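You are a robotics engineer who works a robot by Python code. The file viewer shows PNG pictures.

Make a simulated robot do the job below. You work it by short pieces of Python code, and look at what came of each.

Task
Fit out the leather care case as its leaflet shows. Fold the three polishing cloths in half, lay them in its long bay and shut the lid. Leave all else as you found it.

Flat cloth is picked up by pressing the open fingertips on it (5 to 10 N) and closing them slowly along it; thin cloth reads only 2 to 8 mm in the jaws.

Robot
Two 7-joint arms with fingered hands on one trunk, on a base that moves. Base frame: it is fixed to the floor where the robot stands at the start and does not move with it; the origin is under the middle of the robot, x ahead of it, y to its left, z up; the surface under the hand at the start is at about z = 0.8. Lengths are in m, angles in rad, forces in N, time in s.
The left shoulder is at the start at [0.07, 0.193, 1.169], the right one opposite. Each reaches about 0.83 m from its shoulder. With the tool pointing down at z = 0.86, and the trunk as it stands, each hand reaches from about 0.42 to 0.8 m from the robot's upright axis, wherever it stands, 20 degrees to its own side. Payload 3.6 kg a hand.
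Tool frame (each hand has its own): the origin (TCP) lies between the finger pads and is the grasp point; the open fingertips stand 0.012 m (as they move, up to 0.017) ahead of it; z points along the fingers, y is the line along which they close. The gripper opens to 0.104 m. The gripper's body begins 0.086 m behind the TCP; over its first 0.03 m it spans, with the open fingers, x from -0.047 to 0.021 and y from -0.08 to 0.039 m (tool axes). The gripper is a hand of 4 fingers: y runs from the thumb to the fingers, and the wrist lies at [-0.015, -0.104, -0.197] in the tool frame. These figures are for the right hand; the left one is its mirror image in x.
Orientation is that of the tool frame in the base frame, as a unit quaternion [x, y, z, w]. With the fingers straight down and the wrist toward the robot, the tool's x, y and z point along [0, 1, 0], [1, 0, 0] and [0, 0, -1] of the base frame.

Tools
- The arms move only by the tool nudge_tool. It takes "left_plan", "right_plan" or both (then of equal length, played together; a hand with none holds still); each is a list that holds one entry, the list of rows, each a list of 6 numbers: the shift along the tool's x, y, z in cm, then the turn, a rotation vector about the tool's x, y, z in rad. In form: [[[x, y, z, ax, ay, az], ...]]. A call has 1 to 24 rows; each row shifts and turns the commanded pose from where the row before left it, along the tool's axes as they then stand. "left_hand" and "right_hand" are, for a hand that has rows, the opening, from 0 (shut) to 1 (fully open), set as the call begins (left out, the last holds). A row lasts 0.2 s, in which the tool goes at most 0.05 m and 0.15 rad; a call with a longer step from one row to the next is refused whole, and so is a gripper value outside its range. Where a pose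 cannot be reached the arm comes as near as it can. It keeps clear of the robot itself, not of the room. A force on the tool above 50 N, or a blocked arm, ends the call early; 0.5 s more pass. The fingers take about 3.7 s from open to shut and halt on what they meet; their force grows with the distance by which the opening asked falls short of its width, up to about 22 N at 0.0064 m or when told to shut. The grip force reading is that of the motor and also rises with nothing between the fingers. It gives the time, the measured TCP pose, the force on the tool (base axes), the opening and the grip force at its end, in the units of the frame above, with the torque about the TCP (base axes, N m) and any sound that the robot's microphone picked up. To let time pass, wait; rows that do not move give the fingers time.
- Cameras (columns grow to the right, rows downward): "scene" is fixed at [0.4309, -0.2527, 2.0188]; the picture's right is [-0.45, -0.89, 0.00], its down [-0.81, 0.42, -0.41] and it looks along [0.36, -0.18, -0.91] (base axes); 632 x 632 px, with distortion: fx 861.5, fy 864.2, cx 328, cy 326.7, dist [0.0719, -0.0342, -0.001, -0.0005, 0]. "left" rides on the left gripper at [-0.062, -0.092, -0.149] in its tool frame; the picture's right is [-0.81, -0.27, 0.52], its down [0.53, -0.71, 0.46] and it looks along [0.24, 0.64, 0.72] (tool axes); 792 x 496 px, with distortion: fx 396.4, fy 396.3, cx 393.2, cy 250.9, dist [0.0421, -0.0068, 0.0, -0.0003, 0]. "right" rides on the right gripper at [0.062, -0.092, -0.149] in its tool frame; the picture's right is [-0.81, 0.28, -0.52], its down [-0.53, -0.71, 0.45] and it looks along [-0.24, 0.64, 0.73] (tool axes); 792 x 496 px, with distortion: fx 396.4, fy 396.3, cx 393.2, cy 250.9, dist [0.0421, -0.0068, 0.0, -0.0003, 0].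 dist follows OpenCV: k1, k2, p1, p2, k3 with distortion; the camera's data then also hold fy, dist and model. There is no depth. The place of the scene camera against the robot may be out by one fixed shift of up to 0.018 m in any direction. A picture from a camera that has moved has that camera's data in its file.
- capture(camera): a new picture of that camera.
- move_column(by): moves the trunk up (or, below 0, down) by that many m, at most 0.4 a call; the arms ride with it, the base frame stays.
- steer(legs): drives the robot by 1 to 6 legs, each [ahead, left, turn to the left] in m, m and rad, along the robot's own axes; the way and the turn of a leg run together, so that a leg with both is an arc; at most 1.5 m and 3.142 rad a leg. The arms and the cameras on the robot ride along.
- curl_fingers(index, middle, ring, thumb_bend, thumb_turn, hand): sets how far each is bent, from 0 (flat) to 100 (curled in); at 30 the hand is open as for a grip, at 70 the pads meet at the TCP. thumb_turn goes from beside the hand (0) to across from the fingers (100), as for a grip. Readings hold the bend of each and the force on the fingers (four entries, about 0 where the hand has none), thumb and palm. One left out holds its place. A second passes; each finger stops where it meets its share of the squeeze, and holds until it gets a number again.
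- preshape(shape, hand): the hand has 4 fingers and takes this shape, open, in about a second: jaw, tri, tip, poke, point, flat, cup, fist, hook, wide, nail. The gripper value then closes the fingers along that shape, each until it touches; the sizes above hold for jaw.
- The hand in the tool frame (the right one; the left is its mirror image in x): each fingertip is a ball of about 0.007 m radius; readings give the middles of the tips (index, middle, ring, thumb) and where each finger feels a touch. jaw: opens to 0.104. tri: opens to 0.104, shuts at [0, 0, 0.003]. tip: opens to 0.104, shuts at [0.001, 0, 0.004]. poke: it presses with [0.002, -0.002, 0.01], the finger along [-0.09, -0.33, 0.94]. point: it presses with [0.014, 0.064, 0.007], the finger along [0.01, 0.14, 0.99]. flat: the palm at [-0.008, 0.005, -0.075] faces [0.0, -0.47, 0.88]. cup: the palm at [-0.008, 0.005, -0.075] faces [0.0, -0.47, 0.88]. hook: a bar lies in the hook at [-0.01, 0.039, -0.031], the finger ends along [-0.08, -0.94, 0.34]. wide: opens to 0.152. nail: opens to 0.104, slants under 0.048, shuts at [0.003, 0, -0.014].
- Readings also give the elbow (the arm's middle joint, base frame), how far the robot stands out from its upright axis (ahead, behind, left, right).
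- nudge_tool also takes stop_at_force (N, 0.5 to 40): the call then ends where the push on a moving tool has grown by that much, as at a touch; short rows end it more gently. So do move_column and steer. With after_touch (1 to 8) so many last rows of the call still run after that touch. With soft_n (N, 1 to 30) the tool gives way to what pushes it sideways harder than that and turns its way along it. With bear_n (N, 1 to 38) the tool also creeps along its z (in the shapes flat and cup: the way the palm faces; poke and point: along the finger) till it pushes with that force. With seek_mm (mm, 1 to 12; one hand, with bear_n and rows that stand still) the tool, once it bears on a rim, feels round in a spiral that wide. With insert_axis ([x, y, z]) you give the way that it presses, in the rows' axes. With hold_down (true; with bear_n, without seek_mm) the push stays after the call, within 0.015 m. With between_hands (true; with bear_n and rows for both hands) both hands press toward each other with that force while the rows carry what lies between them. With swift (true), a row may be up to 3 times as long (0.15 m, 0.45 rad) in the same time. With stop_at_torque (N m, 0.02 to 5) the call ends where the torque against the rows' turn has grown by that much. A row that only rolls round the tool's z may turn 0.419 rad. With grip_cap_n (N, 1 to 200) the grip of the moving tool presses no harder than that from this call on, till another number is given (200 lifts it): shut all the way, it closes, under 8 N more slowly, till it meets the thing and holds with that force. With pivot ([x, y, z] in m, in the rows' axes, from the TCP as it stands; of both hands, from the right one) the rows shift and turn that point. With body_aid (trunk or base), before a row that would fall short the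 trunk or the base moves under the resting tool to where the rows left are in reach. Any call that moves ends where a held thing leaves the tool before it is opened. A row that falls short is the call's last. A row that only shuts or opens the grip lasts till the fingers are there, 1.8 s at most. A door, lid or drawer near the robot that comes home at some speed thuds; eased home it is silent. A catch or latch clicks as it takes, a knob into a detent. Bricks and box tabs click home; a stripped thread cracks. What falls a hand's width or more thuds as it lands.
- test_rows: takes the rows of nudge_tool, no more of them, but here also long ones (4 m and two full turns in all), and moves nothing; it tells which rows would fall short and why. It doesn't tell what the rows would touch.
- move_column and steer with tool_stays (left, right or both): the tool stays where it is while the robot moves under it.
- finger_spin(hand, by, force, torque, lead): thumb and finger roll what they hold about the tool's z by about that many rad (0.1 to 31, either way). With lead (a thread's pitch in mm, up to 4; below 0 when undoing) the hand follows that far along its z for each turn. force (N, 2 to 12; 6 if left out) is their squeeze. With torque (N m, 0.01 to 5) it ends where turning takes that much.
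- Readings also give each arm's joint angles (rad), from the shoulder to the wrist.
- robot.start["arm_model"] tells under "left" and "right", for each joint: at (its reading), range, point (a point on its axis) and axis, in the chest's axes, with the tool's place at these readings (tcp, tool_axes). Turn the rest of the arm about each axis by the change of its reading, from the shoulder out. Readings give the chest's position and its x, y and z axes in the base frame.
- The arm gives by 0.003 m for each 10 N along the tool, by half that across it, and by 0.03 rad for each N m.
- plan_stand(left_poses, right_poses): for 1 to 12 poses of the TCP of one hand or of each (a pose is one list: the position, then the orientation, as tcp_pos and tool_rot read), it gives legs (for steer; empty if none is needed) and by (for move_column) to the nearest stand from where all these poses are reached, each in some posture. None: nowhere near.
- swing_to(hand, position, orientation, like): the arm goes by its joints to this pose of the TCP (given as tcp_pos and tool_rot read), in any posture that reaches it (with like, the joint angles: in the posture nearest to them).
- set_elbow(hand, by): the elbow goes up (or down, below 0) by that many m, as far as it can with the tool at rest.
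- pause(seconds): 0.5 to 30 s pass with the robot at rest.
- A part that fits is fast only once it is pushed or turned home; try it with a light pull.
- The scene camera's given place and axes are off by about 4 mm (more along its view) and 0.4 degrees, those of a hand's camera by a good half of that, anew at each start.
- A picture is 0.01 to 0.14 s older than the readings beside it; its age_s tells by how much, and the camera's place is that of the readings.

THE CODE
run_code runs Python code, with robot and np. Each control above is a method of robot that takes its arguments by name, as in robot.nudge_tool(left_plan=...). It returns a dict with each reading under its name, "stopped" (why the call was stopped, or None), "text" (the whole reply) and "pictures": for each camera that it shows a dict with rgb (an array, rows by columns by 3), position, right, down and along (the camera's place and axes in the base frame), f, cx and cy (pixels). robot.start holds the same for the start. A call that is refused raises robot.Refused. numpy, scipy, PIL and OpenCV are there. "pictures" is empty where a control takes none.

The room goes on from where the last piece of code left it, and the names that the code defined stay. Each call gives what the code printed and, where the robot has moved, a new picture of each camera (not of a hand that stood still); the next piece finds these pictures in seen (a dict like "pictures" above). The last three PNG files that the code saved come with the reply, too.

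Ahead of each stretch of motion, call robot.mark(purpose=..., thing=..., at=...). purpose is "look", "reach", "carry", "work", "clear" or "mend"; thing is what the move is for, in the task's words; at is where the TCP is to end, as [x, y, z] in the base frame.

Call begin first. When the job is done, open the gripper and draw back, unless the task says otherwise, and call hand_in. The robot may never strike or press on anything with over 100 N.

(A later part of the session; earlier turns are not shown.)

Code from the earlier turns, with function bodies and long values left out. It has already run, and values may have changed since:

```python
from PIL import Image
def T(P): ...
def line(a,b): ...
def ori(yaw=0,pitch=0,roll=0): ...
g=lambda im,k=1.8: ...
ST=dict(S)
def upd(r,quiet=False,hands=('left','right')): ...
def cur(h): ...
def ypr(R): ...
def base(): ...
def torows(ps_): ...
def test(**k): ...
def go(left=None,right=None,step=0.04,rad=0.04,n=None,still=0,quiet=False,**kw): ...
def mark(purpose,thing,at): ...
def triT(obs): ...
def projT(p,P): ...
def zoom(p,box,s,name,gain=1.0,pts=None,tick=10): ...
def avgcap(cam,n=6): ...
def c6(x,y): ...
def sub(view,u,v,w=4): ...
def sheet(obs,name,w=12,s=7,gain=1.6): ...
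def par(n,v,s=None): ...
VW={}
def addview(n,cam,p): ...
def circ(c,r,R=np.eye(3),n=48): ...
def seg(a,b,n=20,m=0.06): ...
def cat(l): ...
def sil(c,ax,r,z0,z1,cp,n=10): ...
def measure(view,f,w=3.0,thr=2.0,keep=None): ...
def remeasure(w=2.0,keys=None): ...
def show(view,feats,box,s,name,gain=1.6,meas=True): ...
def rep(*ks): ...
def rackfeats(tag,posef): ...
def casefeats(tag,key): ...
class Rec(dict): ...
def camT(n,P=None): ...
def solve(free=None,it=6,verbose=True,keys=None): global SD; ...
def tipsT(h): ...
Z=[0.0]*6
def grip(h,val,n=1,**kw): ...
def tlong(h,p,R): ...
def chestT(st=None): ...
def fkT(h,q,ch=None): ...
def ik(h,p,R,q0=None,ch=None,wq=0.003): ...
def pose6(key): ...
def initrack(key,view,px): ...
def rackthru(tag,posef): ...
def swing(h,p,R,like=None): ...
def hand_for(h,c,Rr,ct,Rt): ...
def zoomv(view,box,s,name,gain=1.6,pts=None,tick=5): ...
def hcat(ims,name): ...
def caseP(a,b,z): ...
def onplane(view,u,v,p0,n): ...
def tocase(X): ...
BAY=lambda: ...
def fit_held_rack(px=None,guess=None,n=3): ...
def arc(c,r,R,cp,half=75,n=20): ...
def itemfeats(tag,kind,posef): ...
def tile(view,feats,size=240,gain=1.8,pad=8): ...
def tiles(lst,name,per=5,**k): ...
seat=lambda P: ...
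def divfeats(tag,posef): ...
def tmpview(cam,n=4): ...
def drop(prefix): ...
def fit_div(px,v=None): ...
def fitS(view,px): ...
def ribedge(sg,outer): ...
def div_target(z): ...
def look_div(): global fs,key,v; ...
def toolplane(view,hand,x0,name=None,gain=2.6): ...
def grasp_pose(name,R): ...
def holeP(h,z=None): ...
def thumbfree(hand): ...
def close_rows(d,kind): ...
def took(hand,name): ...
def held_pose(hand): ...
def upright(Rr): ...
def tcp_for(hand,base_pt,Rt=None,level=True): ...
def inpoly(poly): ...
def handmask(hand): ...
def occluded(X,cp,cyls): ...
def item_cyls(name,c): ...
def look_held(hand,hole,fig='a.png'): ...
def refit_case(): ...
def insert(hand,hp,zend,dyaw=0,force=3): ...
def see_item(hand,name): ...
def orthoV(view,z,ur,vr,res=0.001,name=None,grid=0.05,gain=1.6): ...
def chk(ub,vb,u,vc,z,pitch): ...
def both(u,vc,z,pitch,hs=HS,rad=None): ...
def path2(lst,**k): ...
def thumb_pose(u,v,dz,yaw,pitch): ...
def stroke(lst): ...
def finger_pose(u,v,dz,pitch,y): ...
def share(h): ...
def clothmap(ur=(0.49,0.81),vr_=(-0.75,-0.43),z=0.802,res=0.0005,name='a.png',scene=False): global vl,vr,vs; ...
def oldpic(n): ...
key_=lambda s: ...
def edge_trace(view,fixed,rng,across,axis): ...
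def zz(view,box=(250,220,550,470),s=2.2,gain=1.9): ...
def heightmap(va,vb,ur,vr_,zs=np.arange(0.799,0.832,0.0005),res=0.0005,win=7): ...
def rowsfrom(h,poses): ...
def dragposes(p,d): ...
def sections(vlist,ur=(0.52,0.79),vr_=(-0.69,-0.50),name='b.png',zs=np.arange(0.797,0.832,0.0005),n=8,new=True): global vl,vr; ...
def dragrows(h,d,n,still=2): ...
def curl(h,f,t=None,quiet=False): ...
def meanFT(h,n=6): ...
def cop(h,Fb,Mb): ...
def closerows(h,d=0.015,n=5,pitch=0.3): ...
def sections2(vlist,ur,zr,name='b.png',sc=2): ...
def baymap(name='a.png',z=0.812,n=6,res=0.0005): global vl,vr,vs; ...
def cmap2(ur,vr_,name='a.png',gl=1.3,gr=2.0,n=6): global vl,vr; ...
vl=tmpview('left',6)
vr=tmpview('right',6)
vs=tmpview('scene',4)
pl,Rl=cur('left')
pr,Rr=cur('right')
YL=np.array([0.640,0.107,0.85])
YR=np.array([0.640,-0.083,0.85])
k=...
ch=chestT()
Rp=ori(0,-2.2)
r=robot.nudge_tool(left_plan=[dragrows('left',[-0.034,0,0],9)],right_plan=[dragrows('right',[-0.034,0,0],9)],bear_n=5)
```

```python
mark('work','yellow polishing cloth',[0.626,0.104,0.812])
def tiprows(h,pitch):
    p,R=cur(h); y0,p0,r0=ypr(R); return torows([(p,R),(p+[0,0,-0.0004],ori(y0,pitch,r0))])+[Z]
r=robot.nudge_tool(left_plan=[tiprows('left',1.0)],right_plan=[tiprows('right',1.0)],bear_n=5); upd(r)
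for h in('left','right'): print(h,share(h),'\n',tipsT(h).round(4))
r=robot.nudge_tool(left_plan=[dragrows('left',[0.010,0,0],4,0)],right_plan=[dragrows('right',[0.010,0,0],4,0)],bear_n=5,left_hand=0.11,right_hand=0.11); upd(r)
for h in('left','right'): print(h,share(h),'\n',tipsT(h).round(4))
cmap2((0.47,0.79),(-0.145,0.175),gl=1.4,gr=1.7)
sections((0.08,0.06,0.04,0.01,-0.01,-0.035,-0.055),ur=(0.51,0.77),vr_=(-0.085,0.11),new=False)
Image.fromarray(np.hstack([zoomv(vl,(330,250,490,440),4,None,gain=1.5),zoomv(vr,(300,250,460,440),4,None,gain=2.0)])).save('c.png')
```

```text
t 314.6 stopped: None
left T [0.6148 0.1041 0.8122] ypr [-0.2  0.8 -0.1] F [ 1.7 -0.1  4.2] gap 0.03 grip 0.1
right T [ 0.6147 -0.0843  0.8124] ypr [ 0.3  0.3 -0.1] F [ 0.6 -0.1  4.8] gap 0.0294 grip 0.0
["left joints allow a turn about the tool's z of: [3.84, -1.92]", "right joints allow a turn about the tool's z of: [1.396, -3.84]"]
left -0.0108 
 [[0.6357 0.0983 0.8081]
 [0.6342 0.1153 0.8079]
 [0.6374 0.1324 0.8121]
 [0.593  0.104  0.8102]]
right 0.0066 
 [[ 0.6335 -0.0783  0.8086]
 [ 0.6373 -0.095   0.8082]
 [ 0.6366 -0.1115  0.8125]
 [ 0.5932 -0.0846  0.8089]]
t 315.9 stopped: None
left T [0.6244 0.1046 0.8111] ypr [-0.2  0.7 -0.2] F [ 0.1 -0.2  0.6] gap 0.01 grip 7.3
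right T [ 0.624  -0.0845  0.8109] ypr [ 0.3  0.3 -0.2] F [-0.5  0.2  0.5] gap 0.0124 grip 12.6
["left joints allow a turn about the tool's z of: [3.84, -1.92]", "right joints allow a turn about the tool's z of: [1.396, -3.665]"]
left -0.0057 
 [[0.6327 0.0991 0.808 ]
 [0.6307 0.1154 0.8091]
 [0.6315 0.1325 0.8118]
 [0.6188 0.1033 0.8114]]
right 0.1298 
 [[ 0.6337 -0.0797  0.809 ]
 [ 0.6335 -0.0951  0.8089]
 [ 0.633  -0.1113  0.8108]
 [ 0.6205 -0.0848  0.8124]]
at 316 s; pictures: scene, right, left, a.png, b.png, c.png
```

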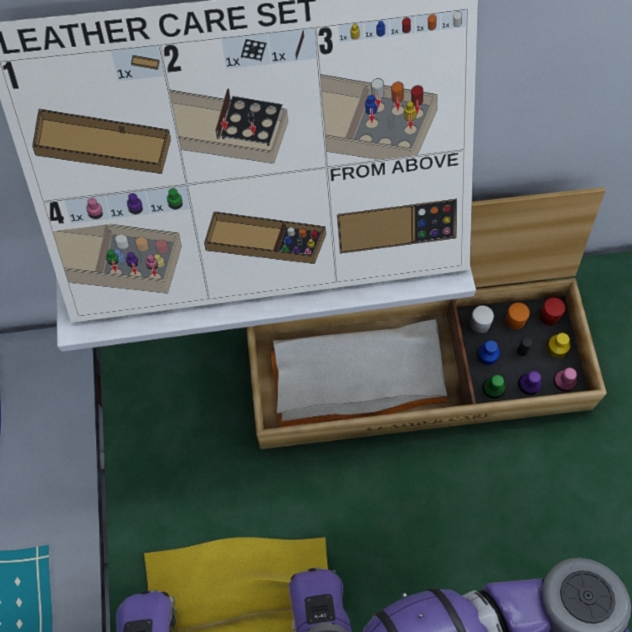

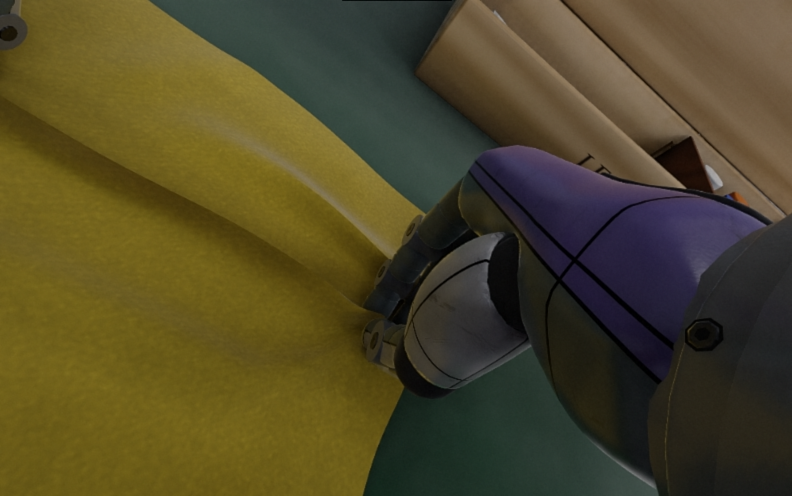

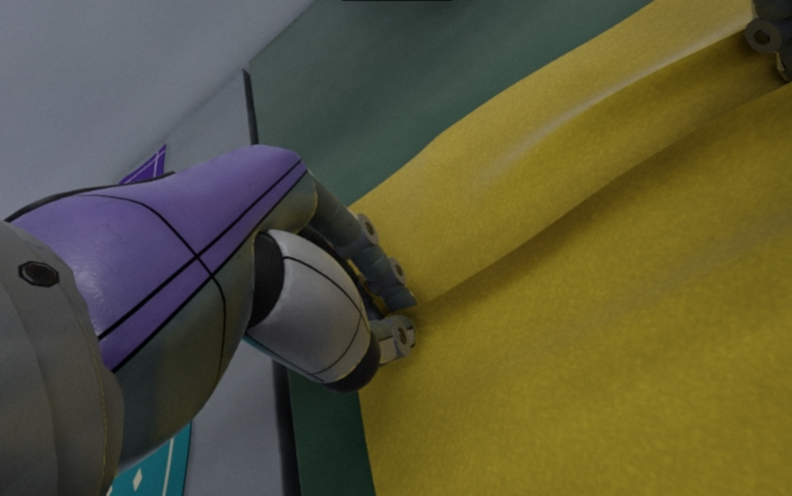

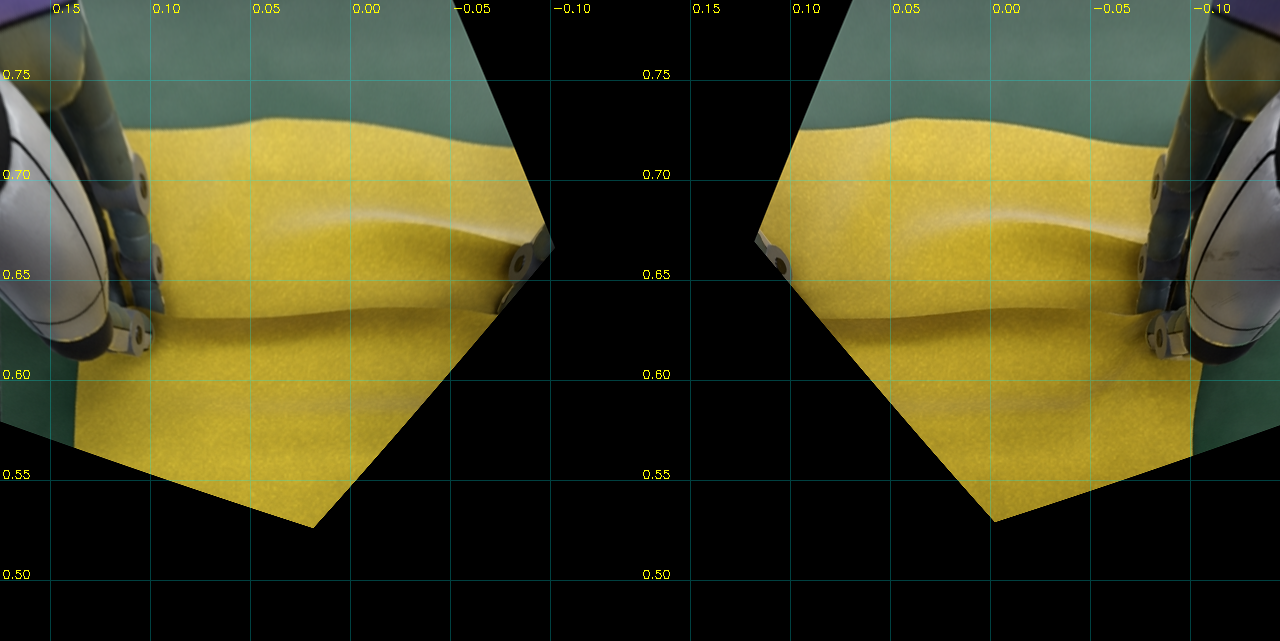

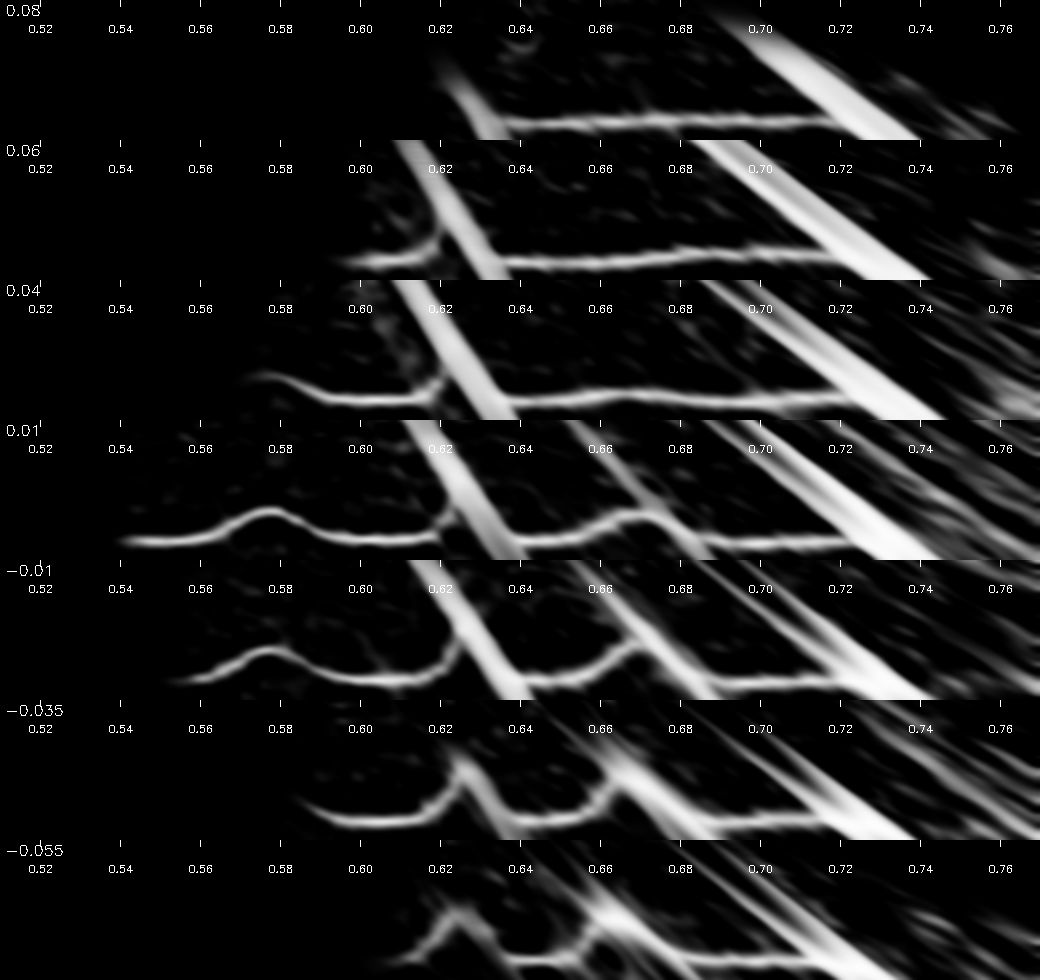

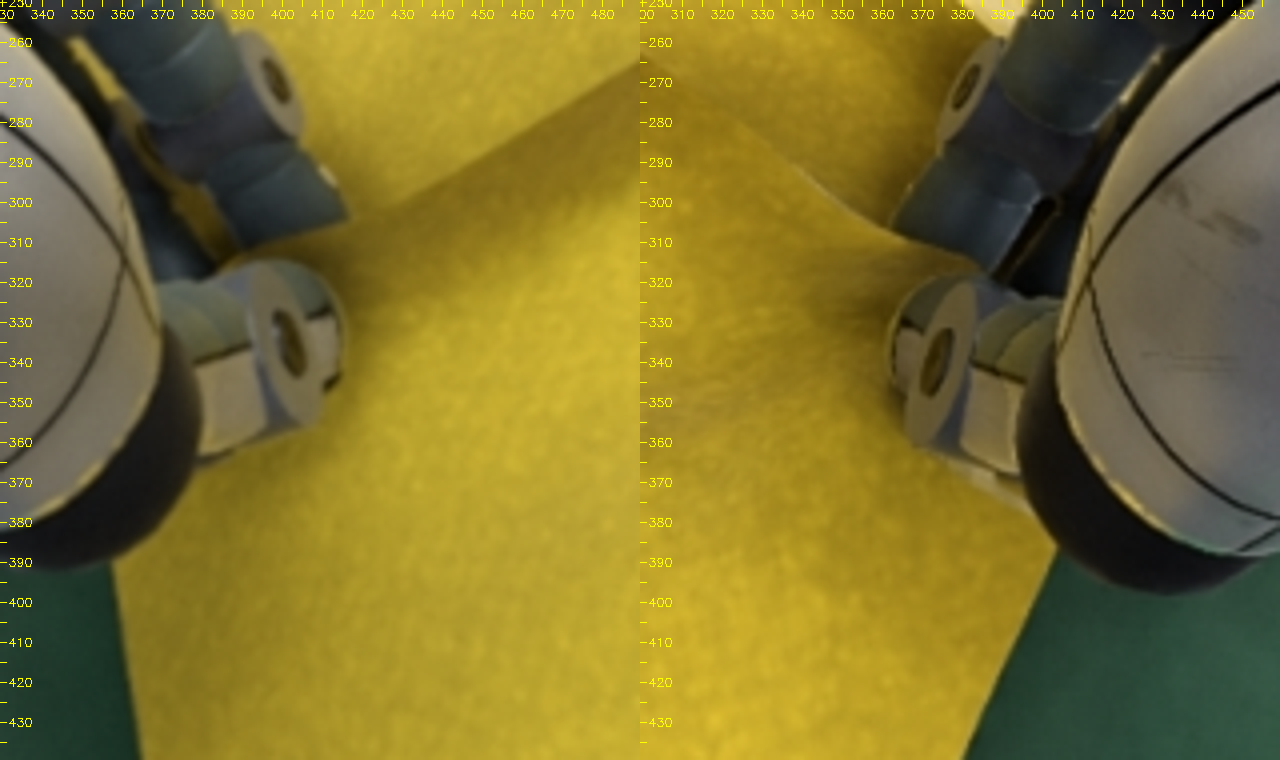

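```python
r=robot.nudge_tool(left_plan=[[Z]*2],right_plan=[[Z]*2],left_hand=0,right_hand=0); upd(r)
for h in('left','right'): print(h,tipsT(h).round(4))
mark('carry','yellow polishing cloth',[0.624,0.104,0.842])
rw=[[0,0,-0.2,0,0,0],[0,0,-0.3,0,0,0]]+[[0,0,-0.5,0,0,0]]*5
r=robot.nudge_tool(left_plan=[rw],right_plan=[rw]); upd(r)
for h in('left','right'): print(h,ST[h+'_bend'],ST[h+'_fingertips'])
vl=tmpview('left',4); vr=tmpview('right',4)
Image.fromarray(np.hstack([zoomv(vl,(330,250,490,440),4,None,gain=1.5),zoomv(vr,(300,250,460,440),4,None,gain=2.0)])).save('c.png')
```

```text
t 316.8 stopped: None
left T [0.6244 0.1048 0.8117] ypr [-0.1  0.9 -0.2] F [ 0.2 -0.   3.1] gap 0.0041 grip 22.0
right T [ 0.6242 -0.0845  0.8119] ypr [ 0.3  0.3 -0.1] F [0.2 1.2 1.6] gap 0.0051 grip 22.3
["left joints allow a turn about the tool's z of: [3.84, -1.92]", "right joints allow a turn about the tool's z of: [1.396, -3.665]"]
left [[0.6328 0.097  0.8091]
 [0.6295 0.1163 0.8091]
 [0.6276 0.1327 0.8117]
 [0.6188 0.1035 0.812 ]]
right [[ 0.6322 -0.0775  0.8081]
 [ 0.6314 -0.0947  0.8095]
 [ 0.6283 -0.1119  0.8121]
 [ 0.6201 -0.0846  0.812 ]]
t 318.9 stopped: None
left T [0.6239 0.1045 0.8406] ypr [-0.2  0.6 -0.1] F [ 0.4 -1.6 -0.2] gap 0.0 grip 22.6
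right T [ 0.6238 -0.084   0.841 ] ypr [ 0.3  0.3 -0.1] F [-0.   1.6 -0.1] gap 0.0 grip 22.4
["left joints allow a turn about the tool's z of: [3.84, -1.92]", "right joints allow a turn about the tool's z of: [1.396, -3.491]"]
left [68.0, 71.0, 72.0, 72.0, 100.0] [[-0.0092, 0.0069, 0.0048], [0.0102, 0.003, 0.0036], [0.0282, 0.0003, 0.0002], [-0.0017, -0.0022, 0.0005]]
right [68.0, 71.0, 72.0, 72.0, 100.0] [[0.0102, 0.0071, 0.0049], [-0.0124, 0.0055, 0.0033], [-0.0284, -0.0001, -0.0002], [0.0008, -0.0028, 0.0012]]
at 319 s; pictures: scene, right, left, c.png
```

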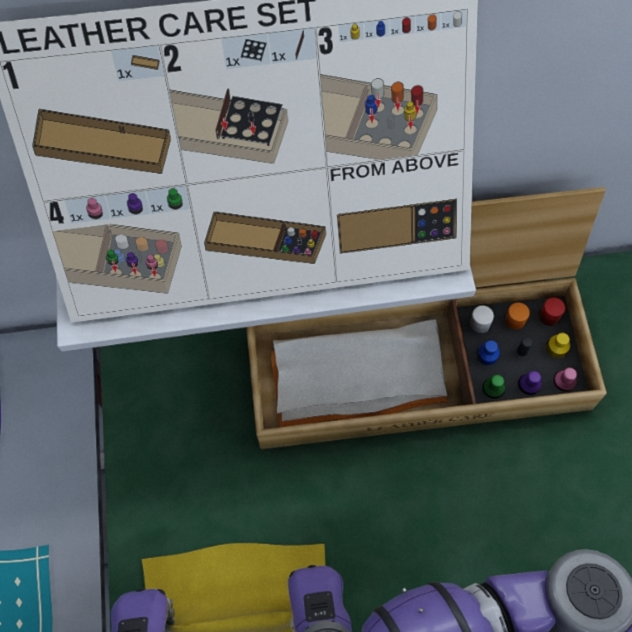

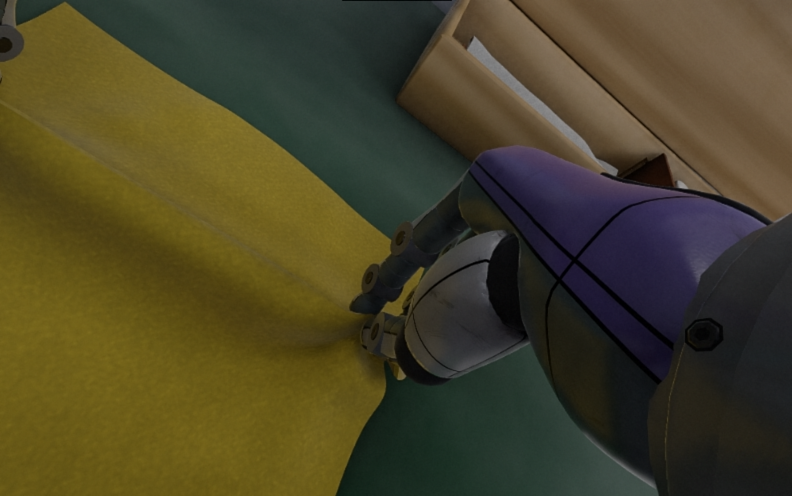

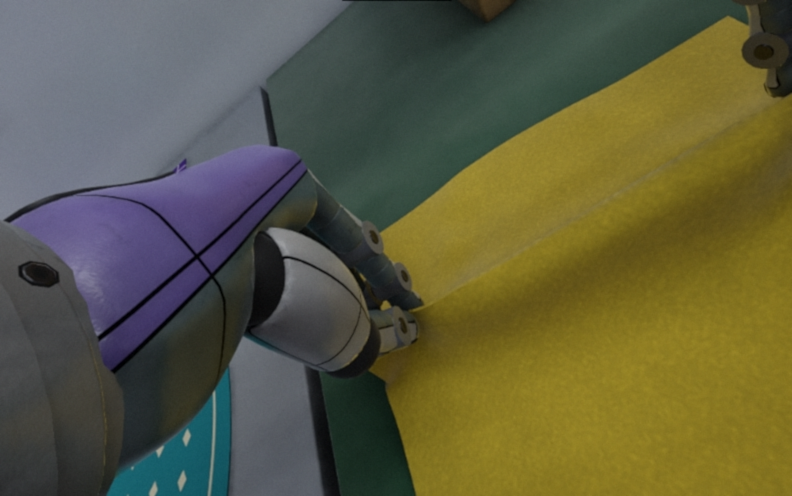

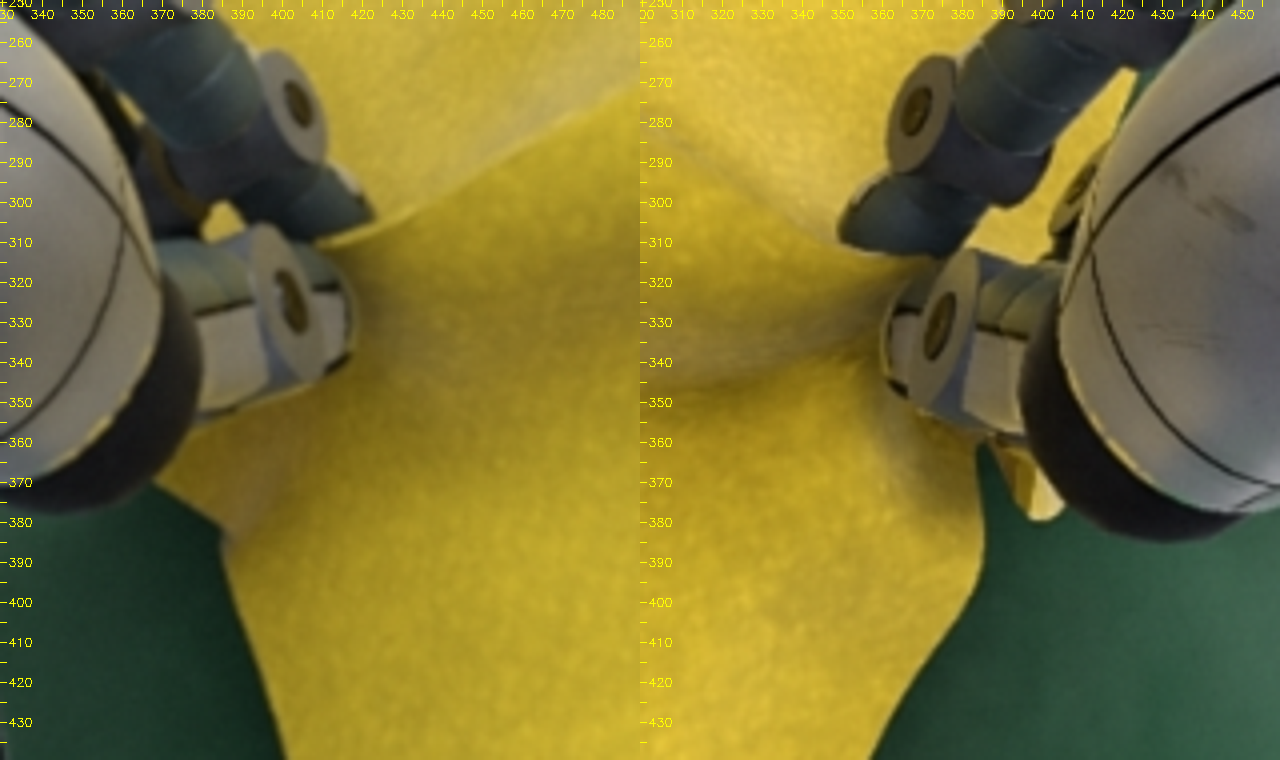

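```python
HW=0.0928
mark('carry','yellow polishing cloth',[0.72,-0.12+HW,0.965])
pth=[(0.627,0.008,0.935,4,HW,0.05),(0.72,-0.12,0.968,14,HW)]
if test(**path2(pth),n=15): go(**path2(pth),n=15)
for h in('left','right'): print(h,ST[h+'_bend'],ST[h+'_fingertips'])
vl=tmpview('left',6); vr=tmpview('right',6); vs=tmpview('scene',4)
sections2((-0.08,-0.105,-0.135,-0.16),(0.66,0.78),(0.82,0.98))
Image.fromarray(np.vstack([g(VW[vl]['p']['rgb'],1.4),g(VW[vr]['p']['rgb'],2.0)])).resize((1188,1488),Image.BICUBIC).save('a.png')
```

```text
15 rows: every row is in reach
t 322.4 stopped: None
left T [ 0.7207 -0.0269  0.9685] ypr [ 0.1 13.9 -0.2] F [ 0.4 -0.2  0.1] gap 0.0 grip 21.9
right T [ 0.7207 -0.213   0.9682] ypr [ 0.2 14.2  0.2] F [-0.3  0.3 -0.1] gap 0.0 grip 22.0
["left joints allow a turn about the tool's z of: [3.84, -1.92]", "right joints allow a turn about the tool's z of: [1.745, -4.014]"]
left [68.0, 71.0, 72.0, 72.0, 100.0] [[-0.0092, 0.0069, 0.0048], [0.0102, 0.003, 0.0036], [0.0282, 0.0003, 0.0002], [-0.0026, -0.0023, 0.001]]
right [68.0, 71.0, 72.0, 73.0, 100.0] [[0.0092, 0.0065, 0.005], [-0.0122, 0.0038, 0.0036], [-0.0284, -0.0001, -0.0002], [-0.0002, -0.002, 0.0018]]
at 325 s; pictures: scene, right, left, b.png, a.png
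```

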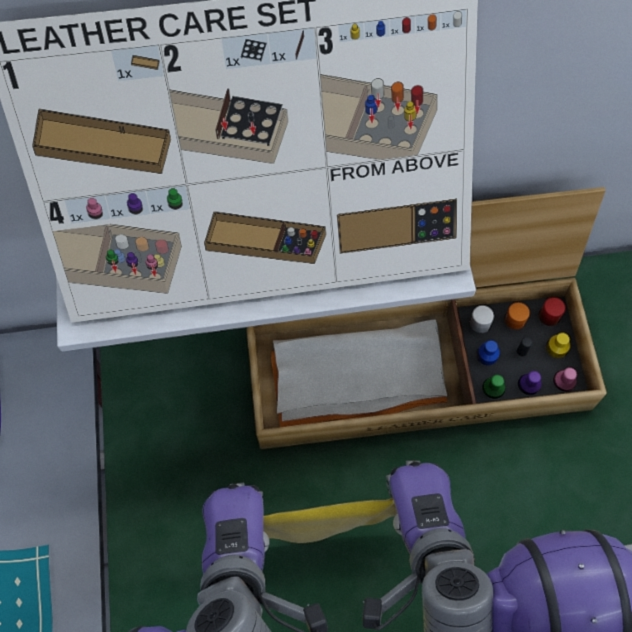

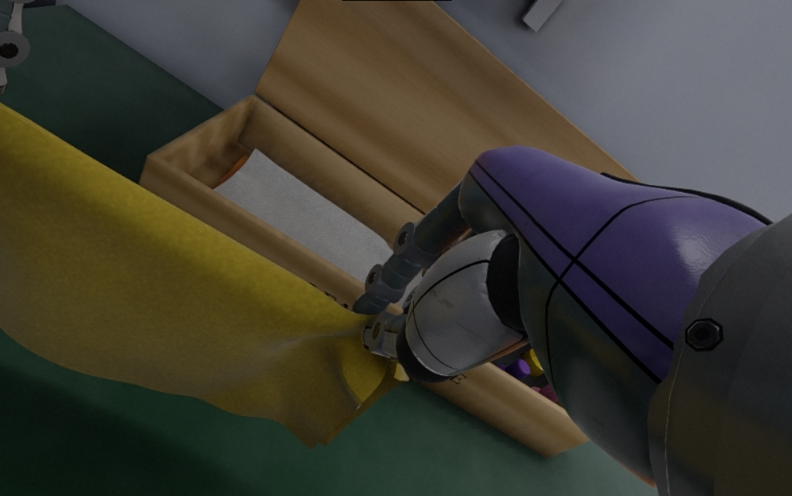

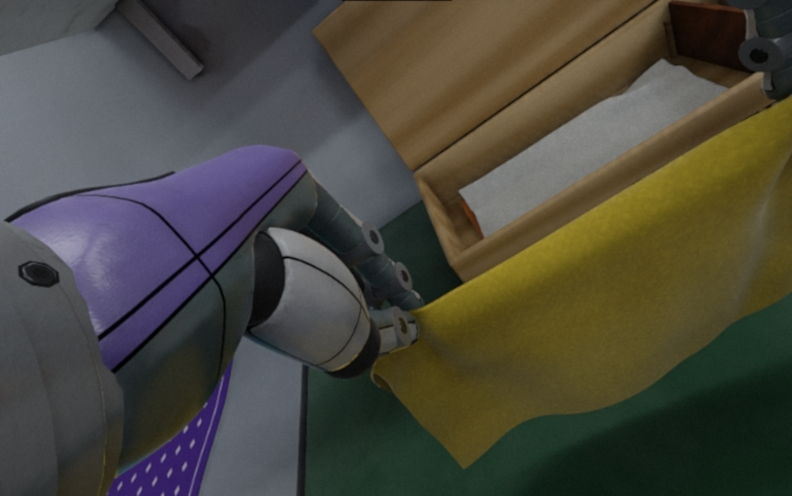

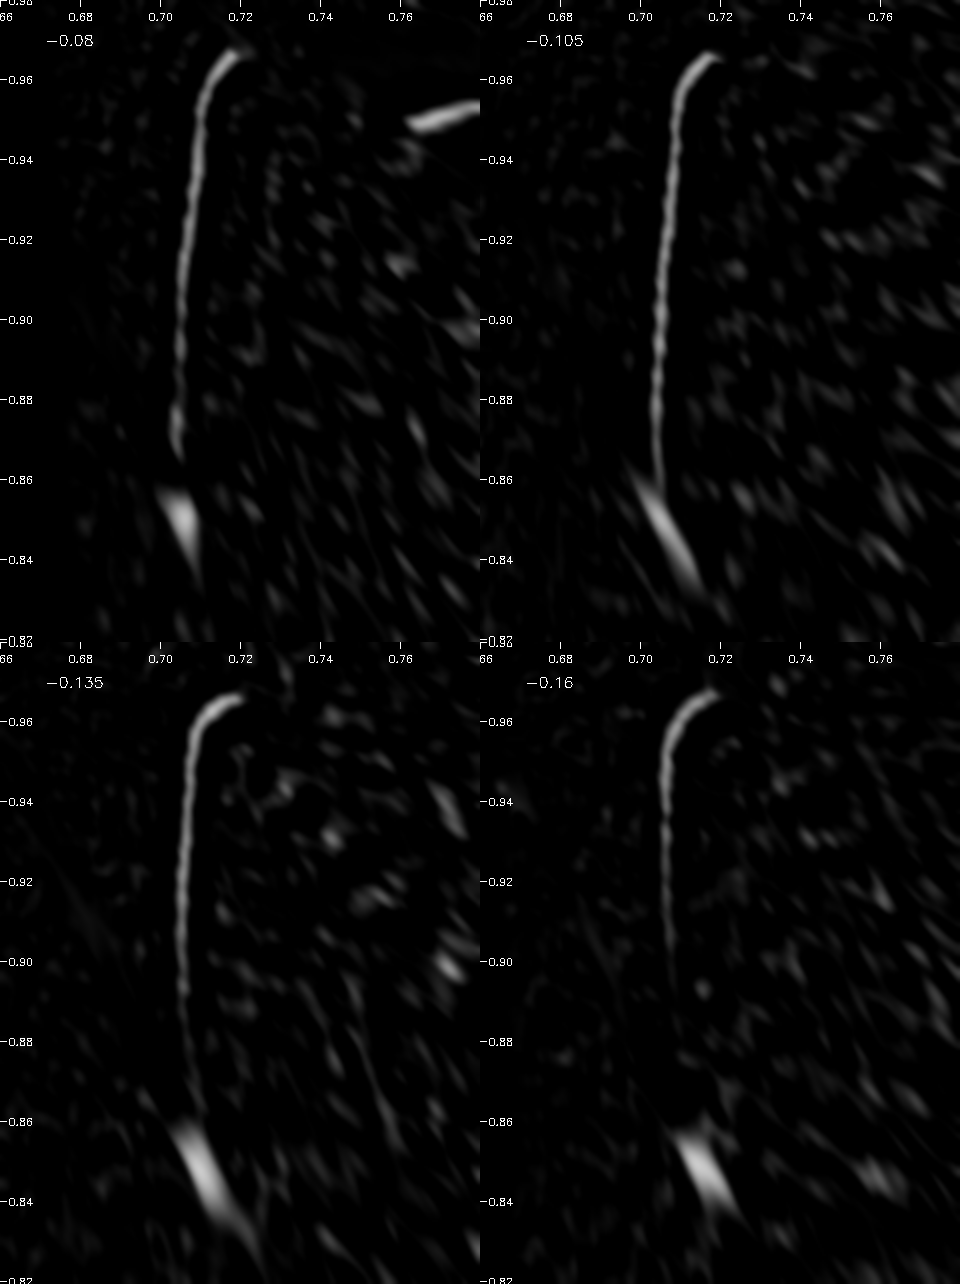

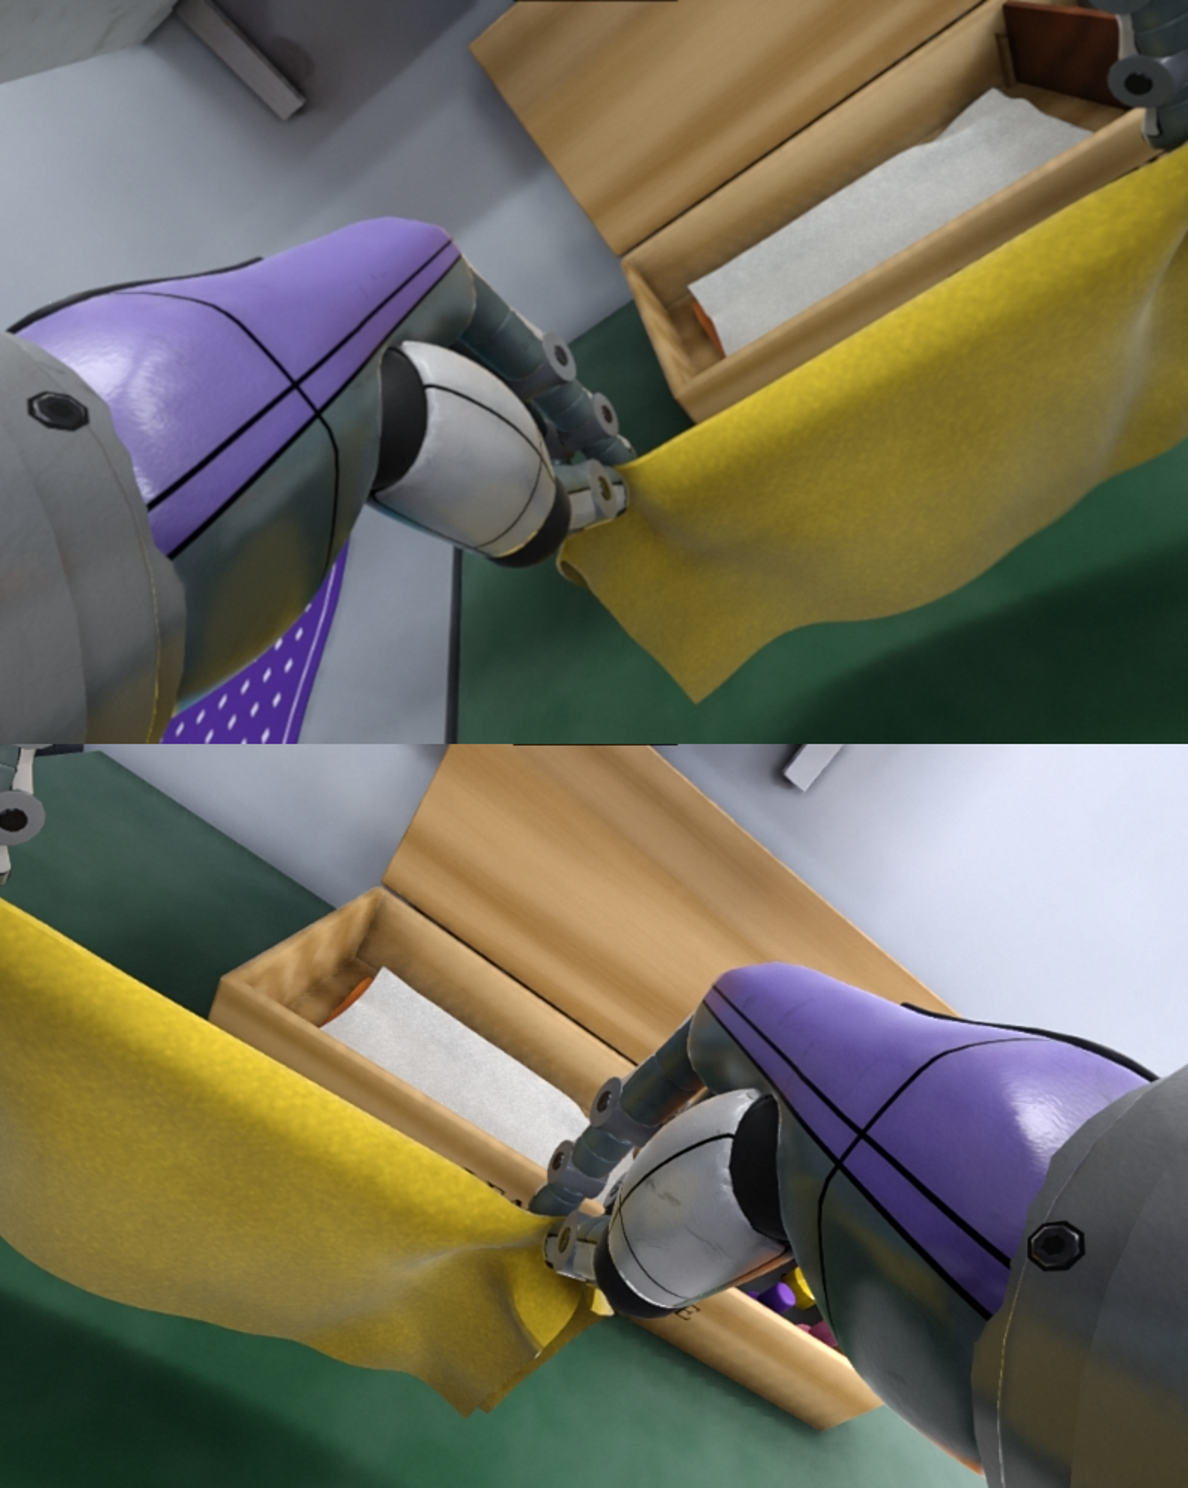

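```python
VC=-0.196
lay=[(0.80,VC,0.967,22,HW,0.05),(0.90,VC,0.932,25,HW,0.04),(0.970,VC,0.886,25,HW,0.03),(0.995,VC,0.842,25,HW)]
mark('carry','yellow polishing cloth',[0.995,VC+HW,0.842])
if test(**path2(lay),step=0.022): go(**path2(lay),step=0.022)
baymap(z=0.816)
```

```text
18 rows: every row is in reach
t 329.0 stopped: None
left T [ 0.995  -0.1031  0.842 ] ypr [-0.1 25.2 -0.1] F [ 0.7 -1.2  0.7] gap 0.0 grip 22.4
right T [ 0.9946 -0.2889  0.8414] ypr [ 0.1 24.9 -0.1] F [-0.8  1.4 -0.1] gap 0.0 grip 21.9
["left joints allow a turn about the tool's z of: [0.349, -0.873]", "right joints allow a turn about the tool's z of: [0.698, -0.349]"]
at 329 s; pictures: scene, right, left, a.png
```

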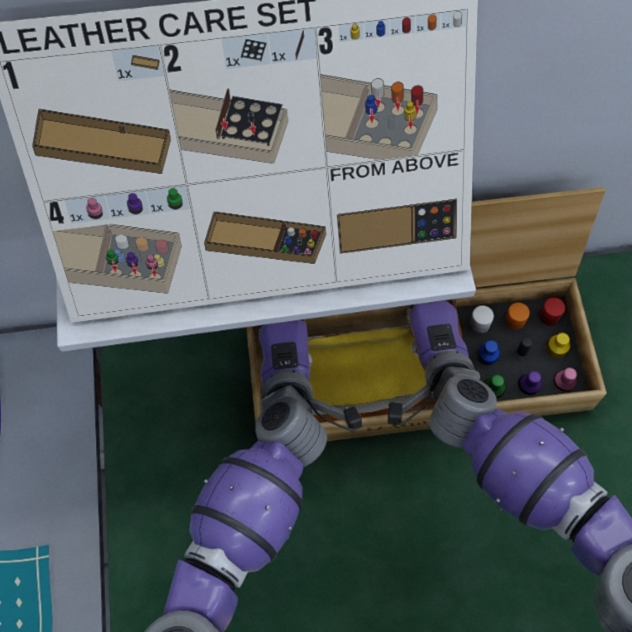

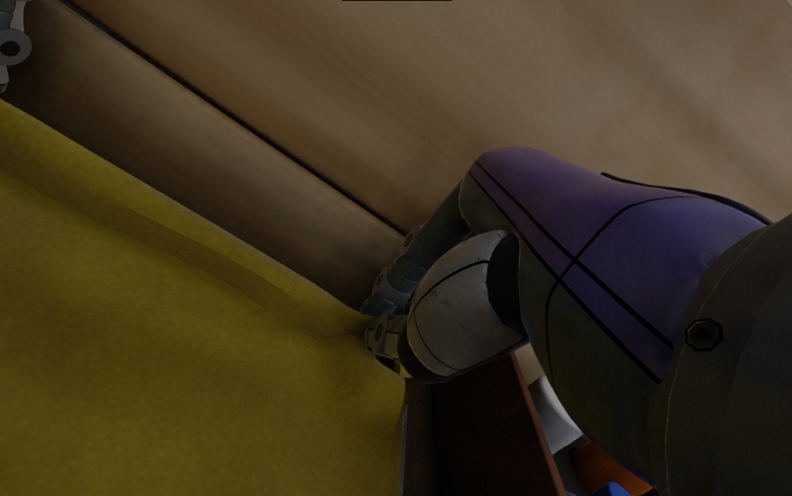

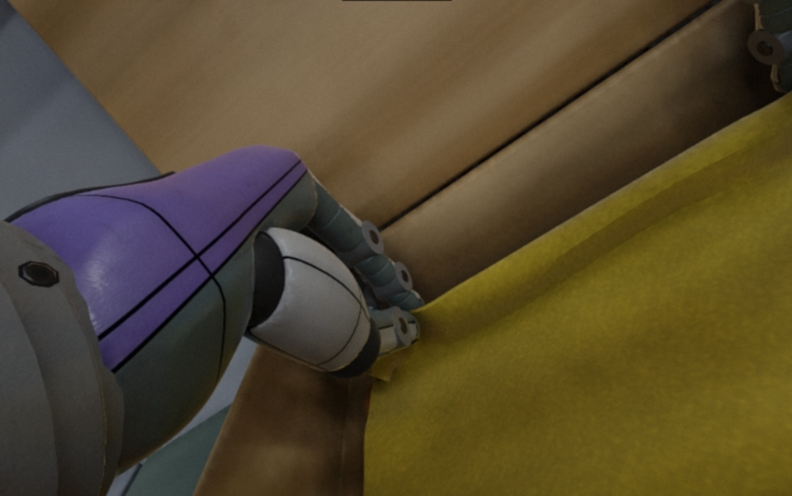

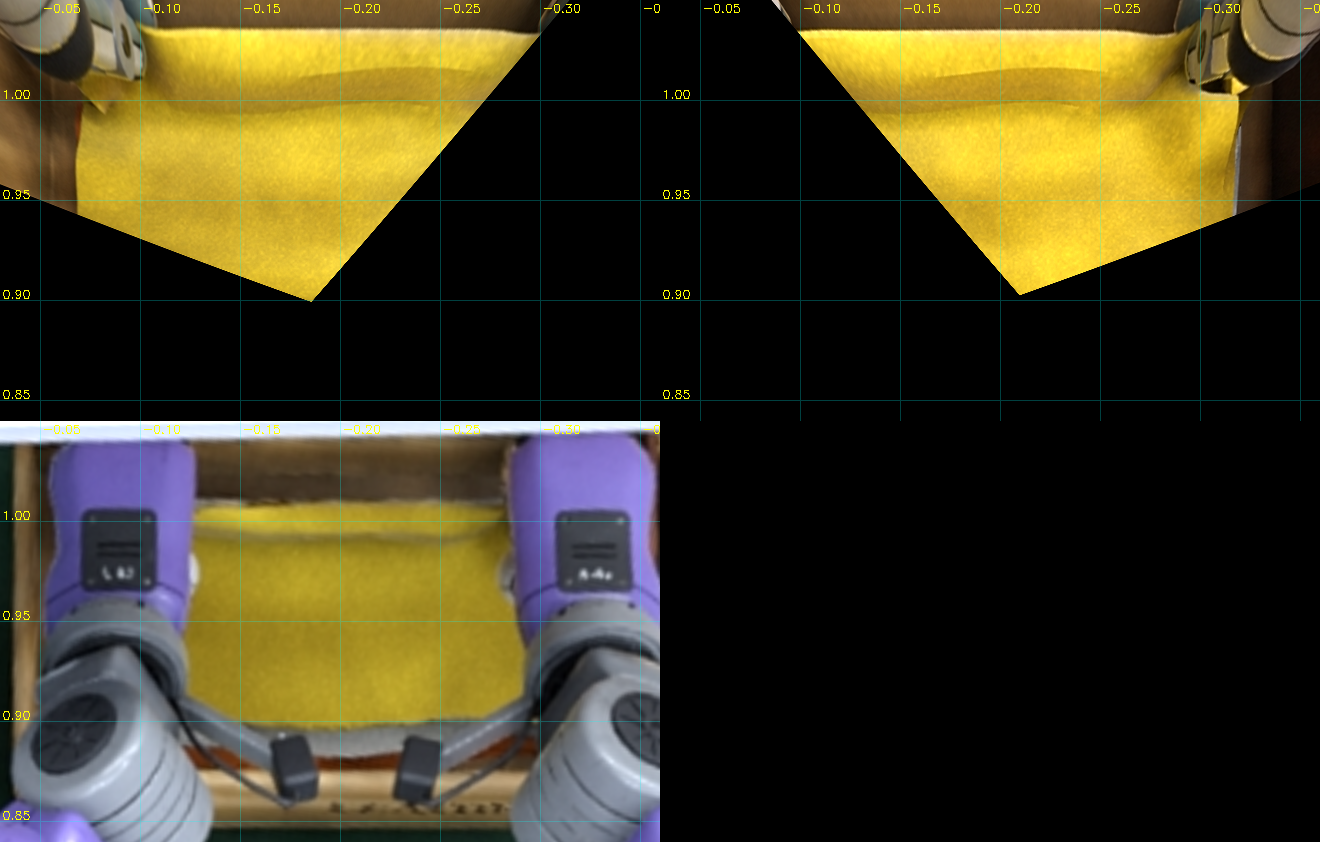

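```python
mark('clear','yellow polishing cloth',[0.945,VC+HW,0.895])
pth=[(0.989,VC,0.843,25,HW,0.004),(0.982,VC,0.872,22,HW,0.015),(0.945,VC,0.895,10,HW)]
if test(**path2(pth),n=10):
    go(**path2(pth),n=10,left_hand=0.2,right_hand=0.2)
    baymap(z=0.816)
    sections2((-0.15,-0.18,-0.21,-0.24),(0.87,1.03),(0.80,0.86))
```

```text
10 rows: every row is in reach
t 331.5 stopped: None
left T [ 0.9454 -0.1031  0.8956] ypr [ 0.  10.1  0.4] F [0.2 0.3 0.1] gap 0.0208 grip 0.0
right T [ 0.9445 -0.2895  0.8947] ypr [-0.4  9.9 -0. ] F [-0.1 -0.3 -0.1] gap 0.0221 grip 0.1
["left joints allow a turn about the tool's z of: [0.873, -0.873]", "right joints allow a turn about the tool's z of: [0.873, -0.873]"]
at 331 s; pictures: scene, right, left, a.png, b.png
```

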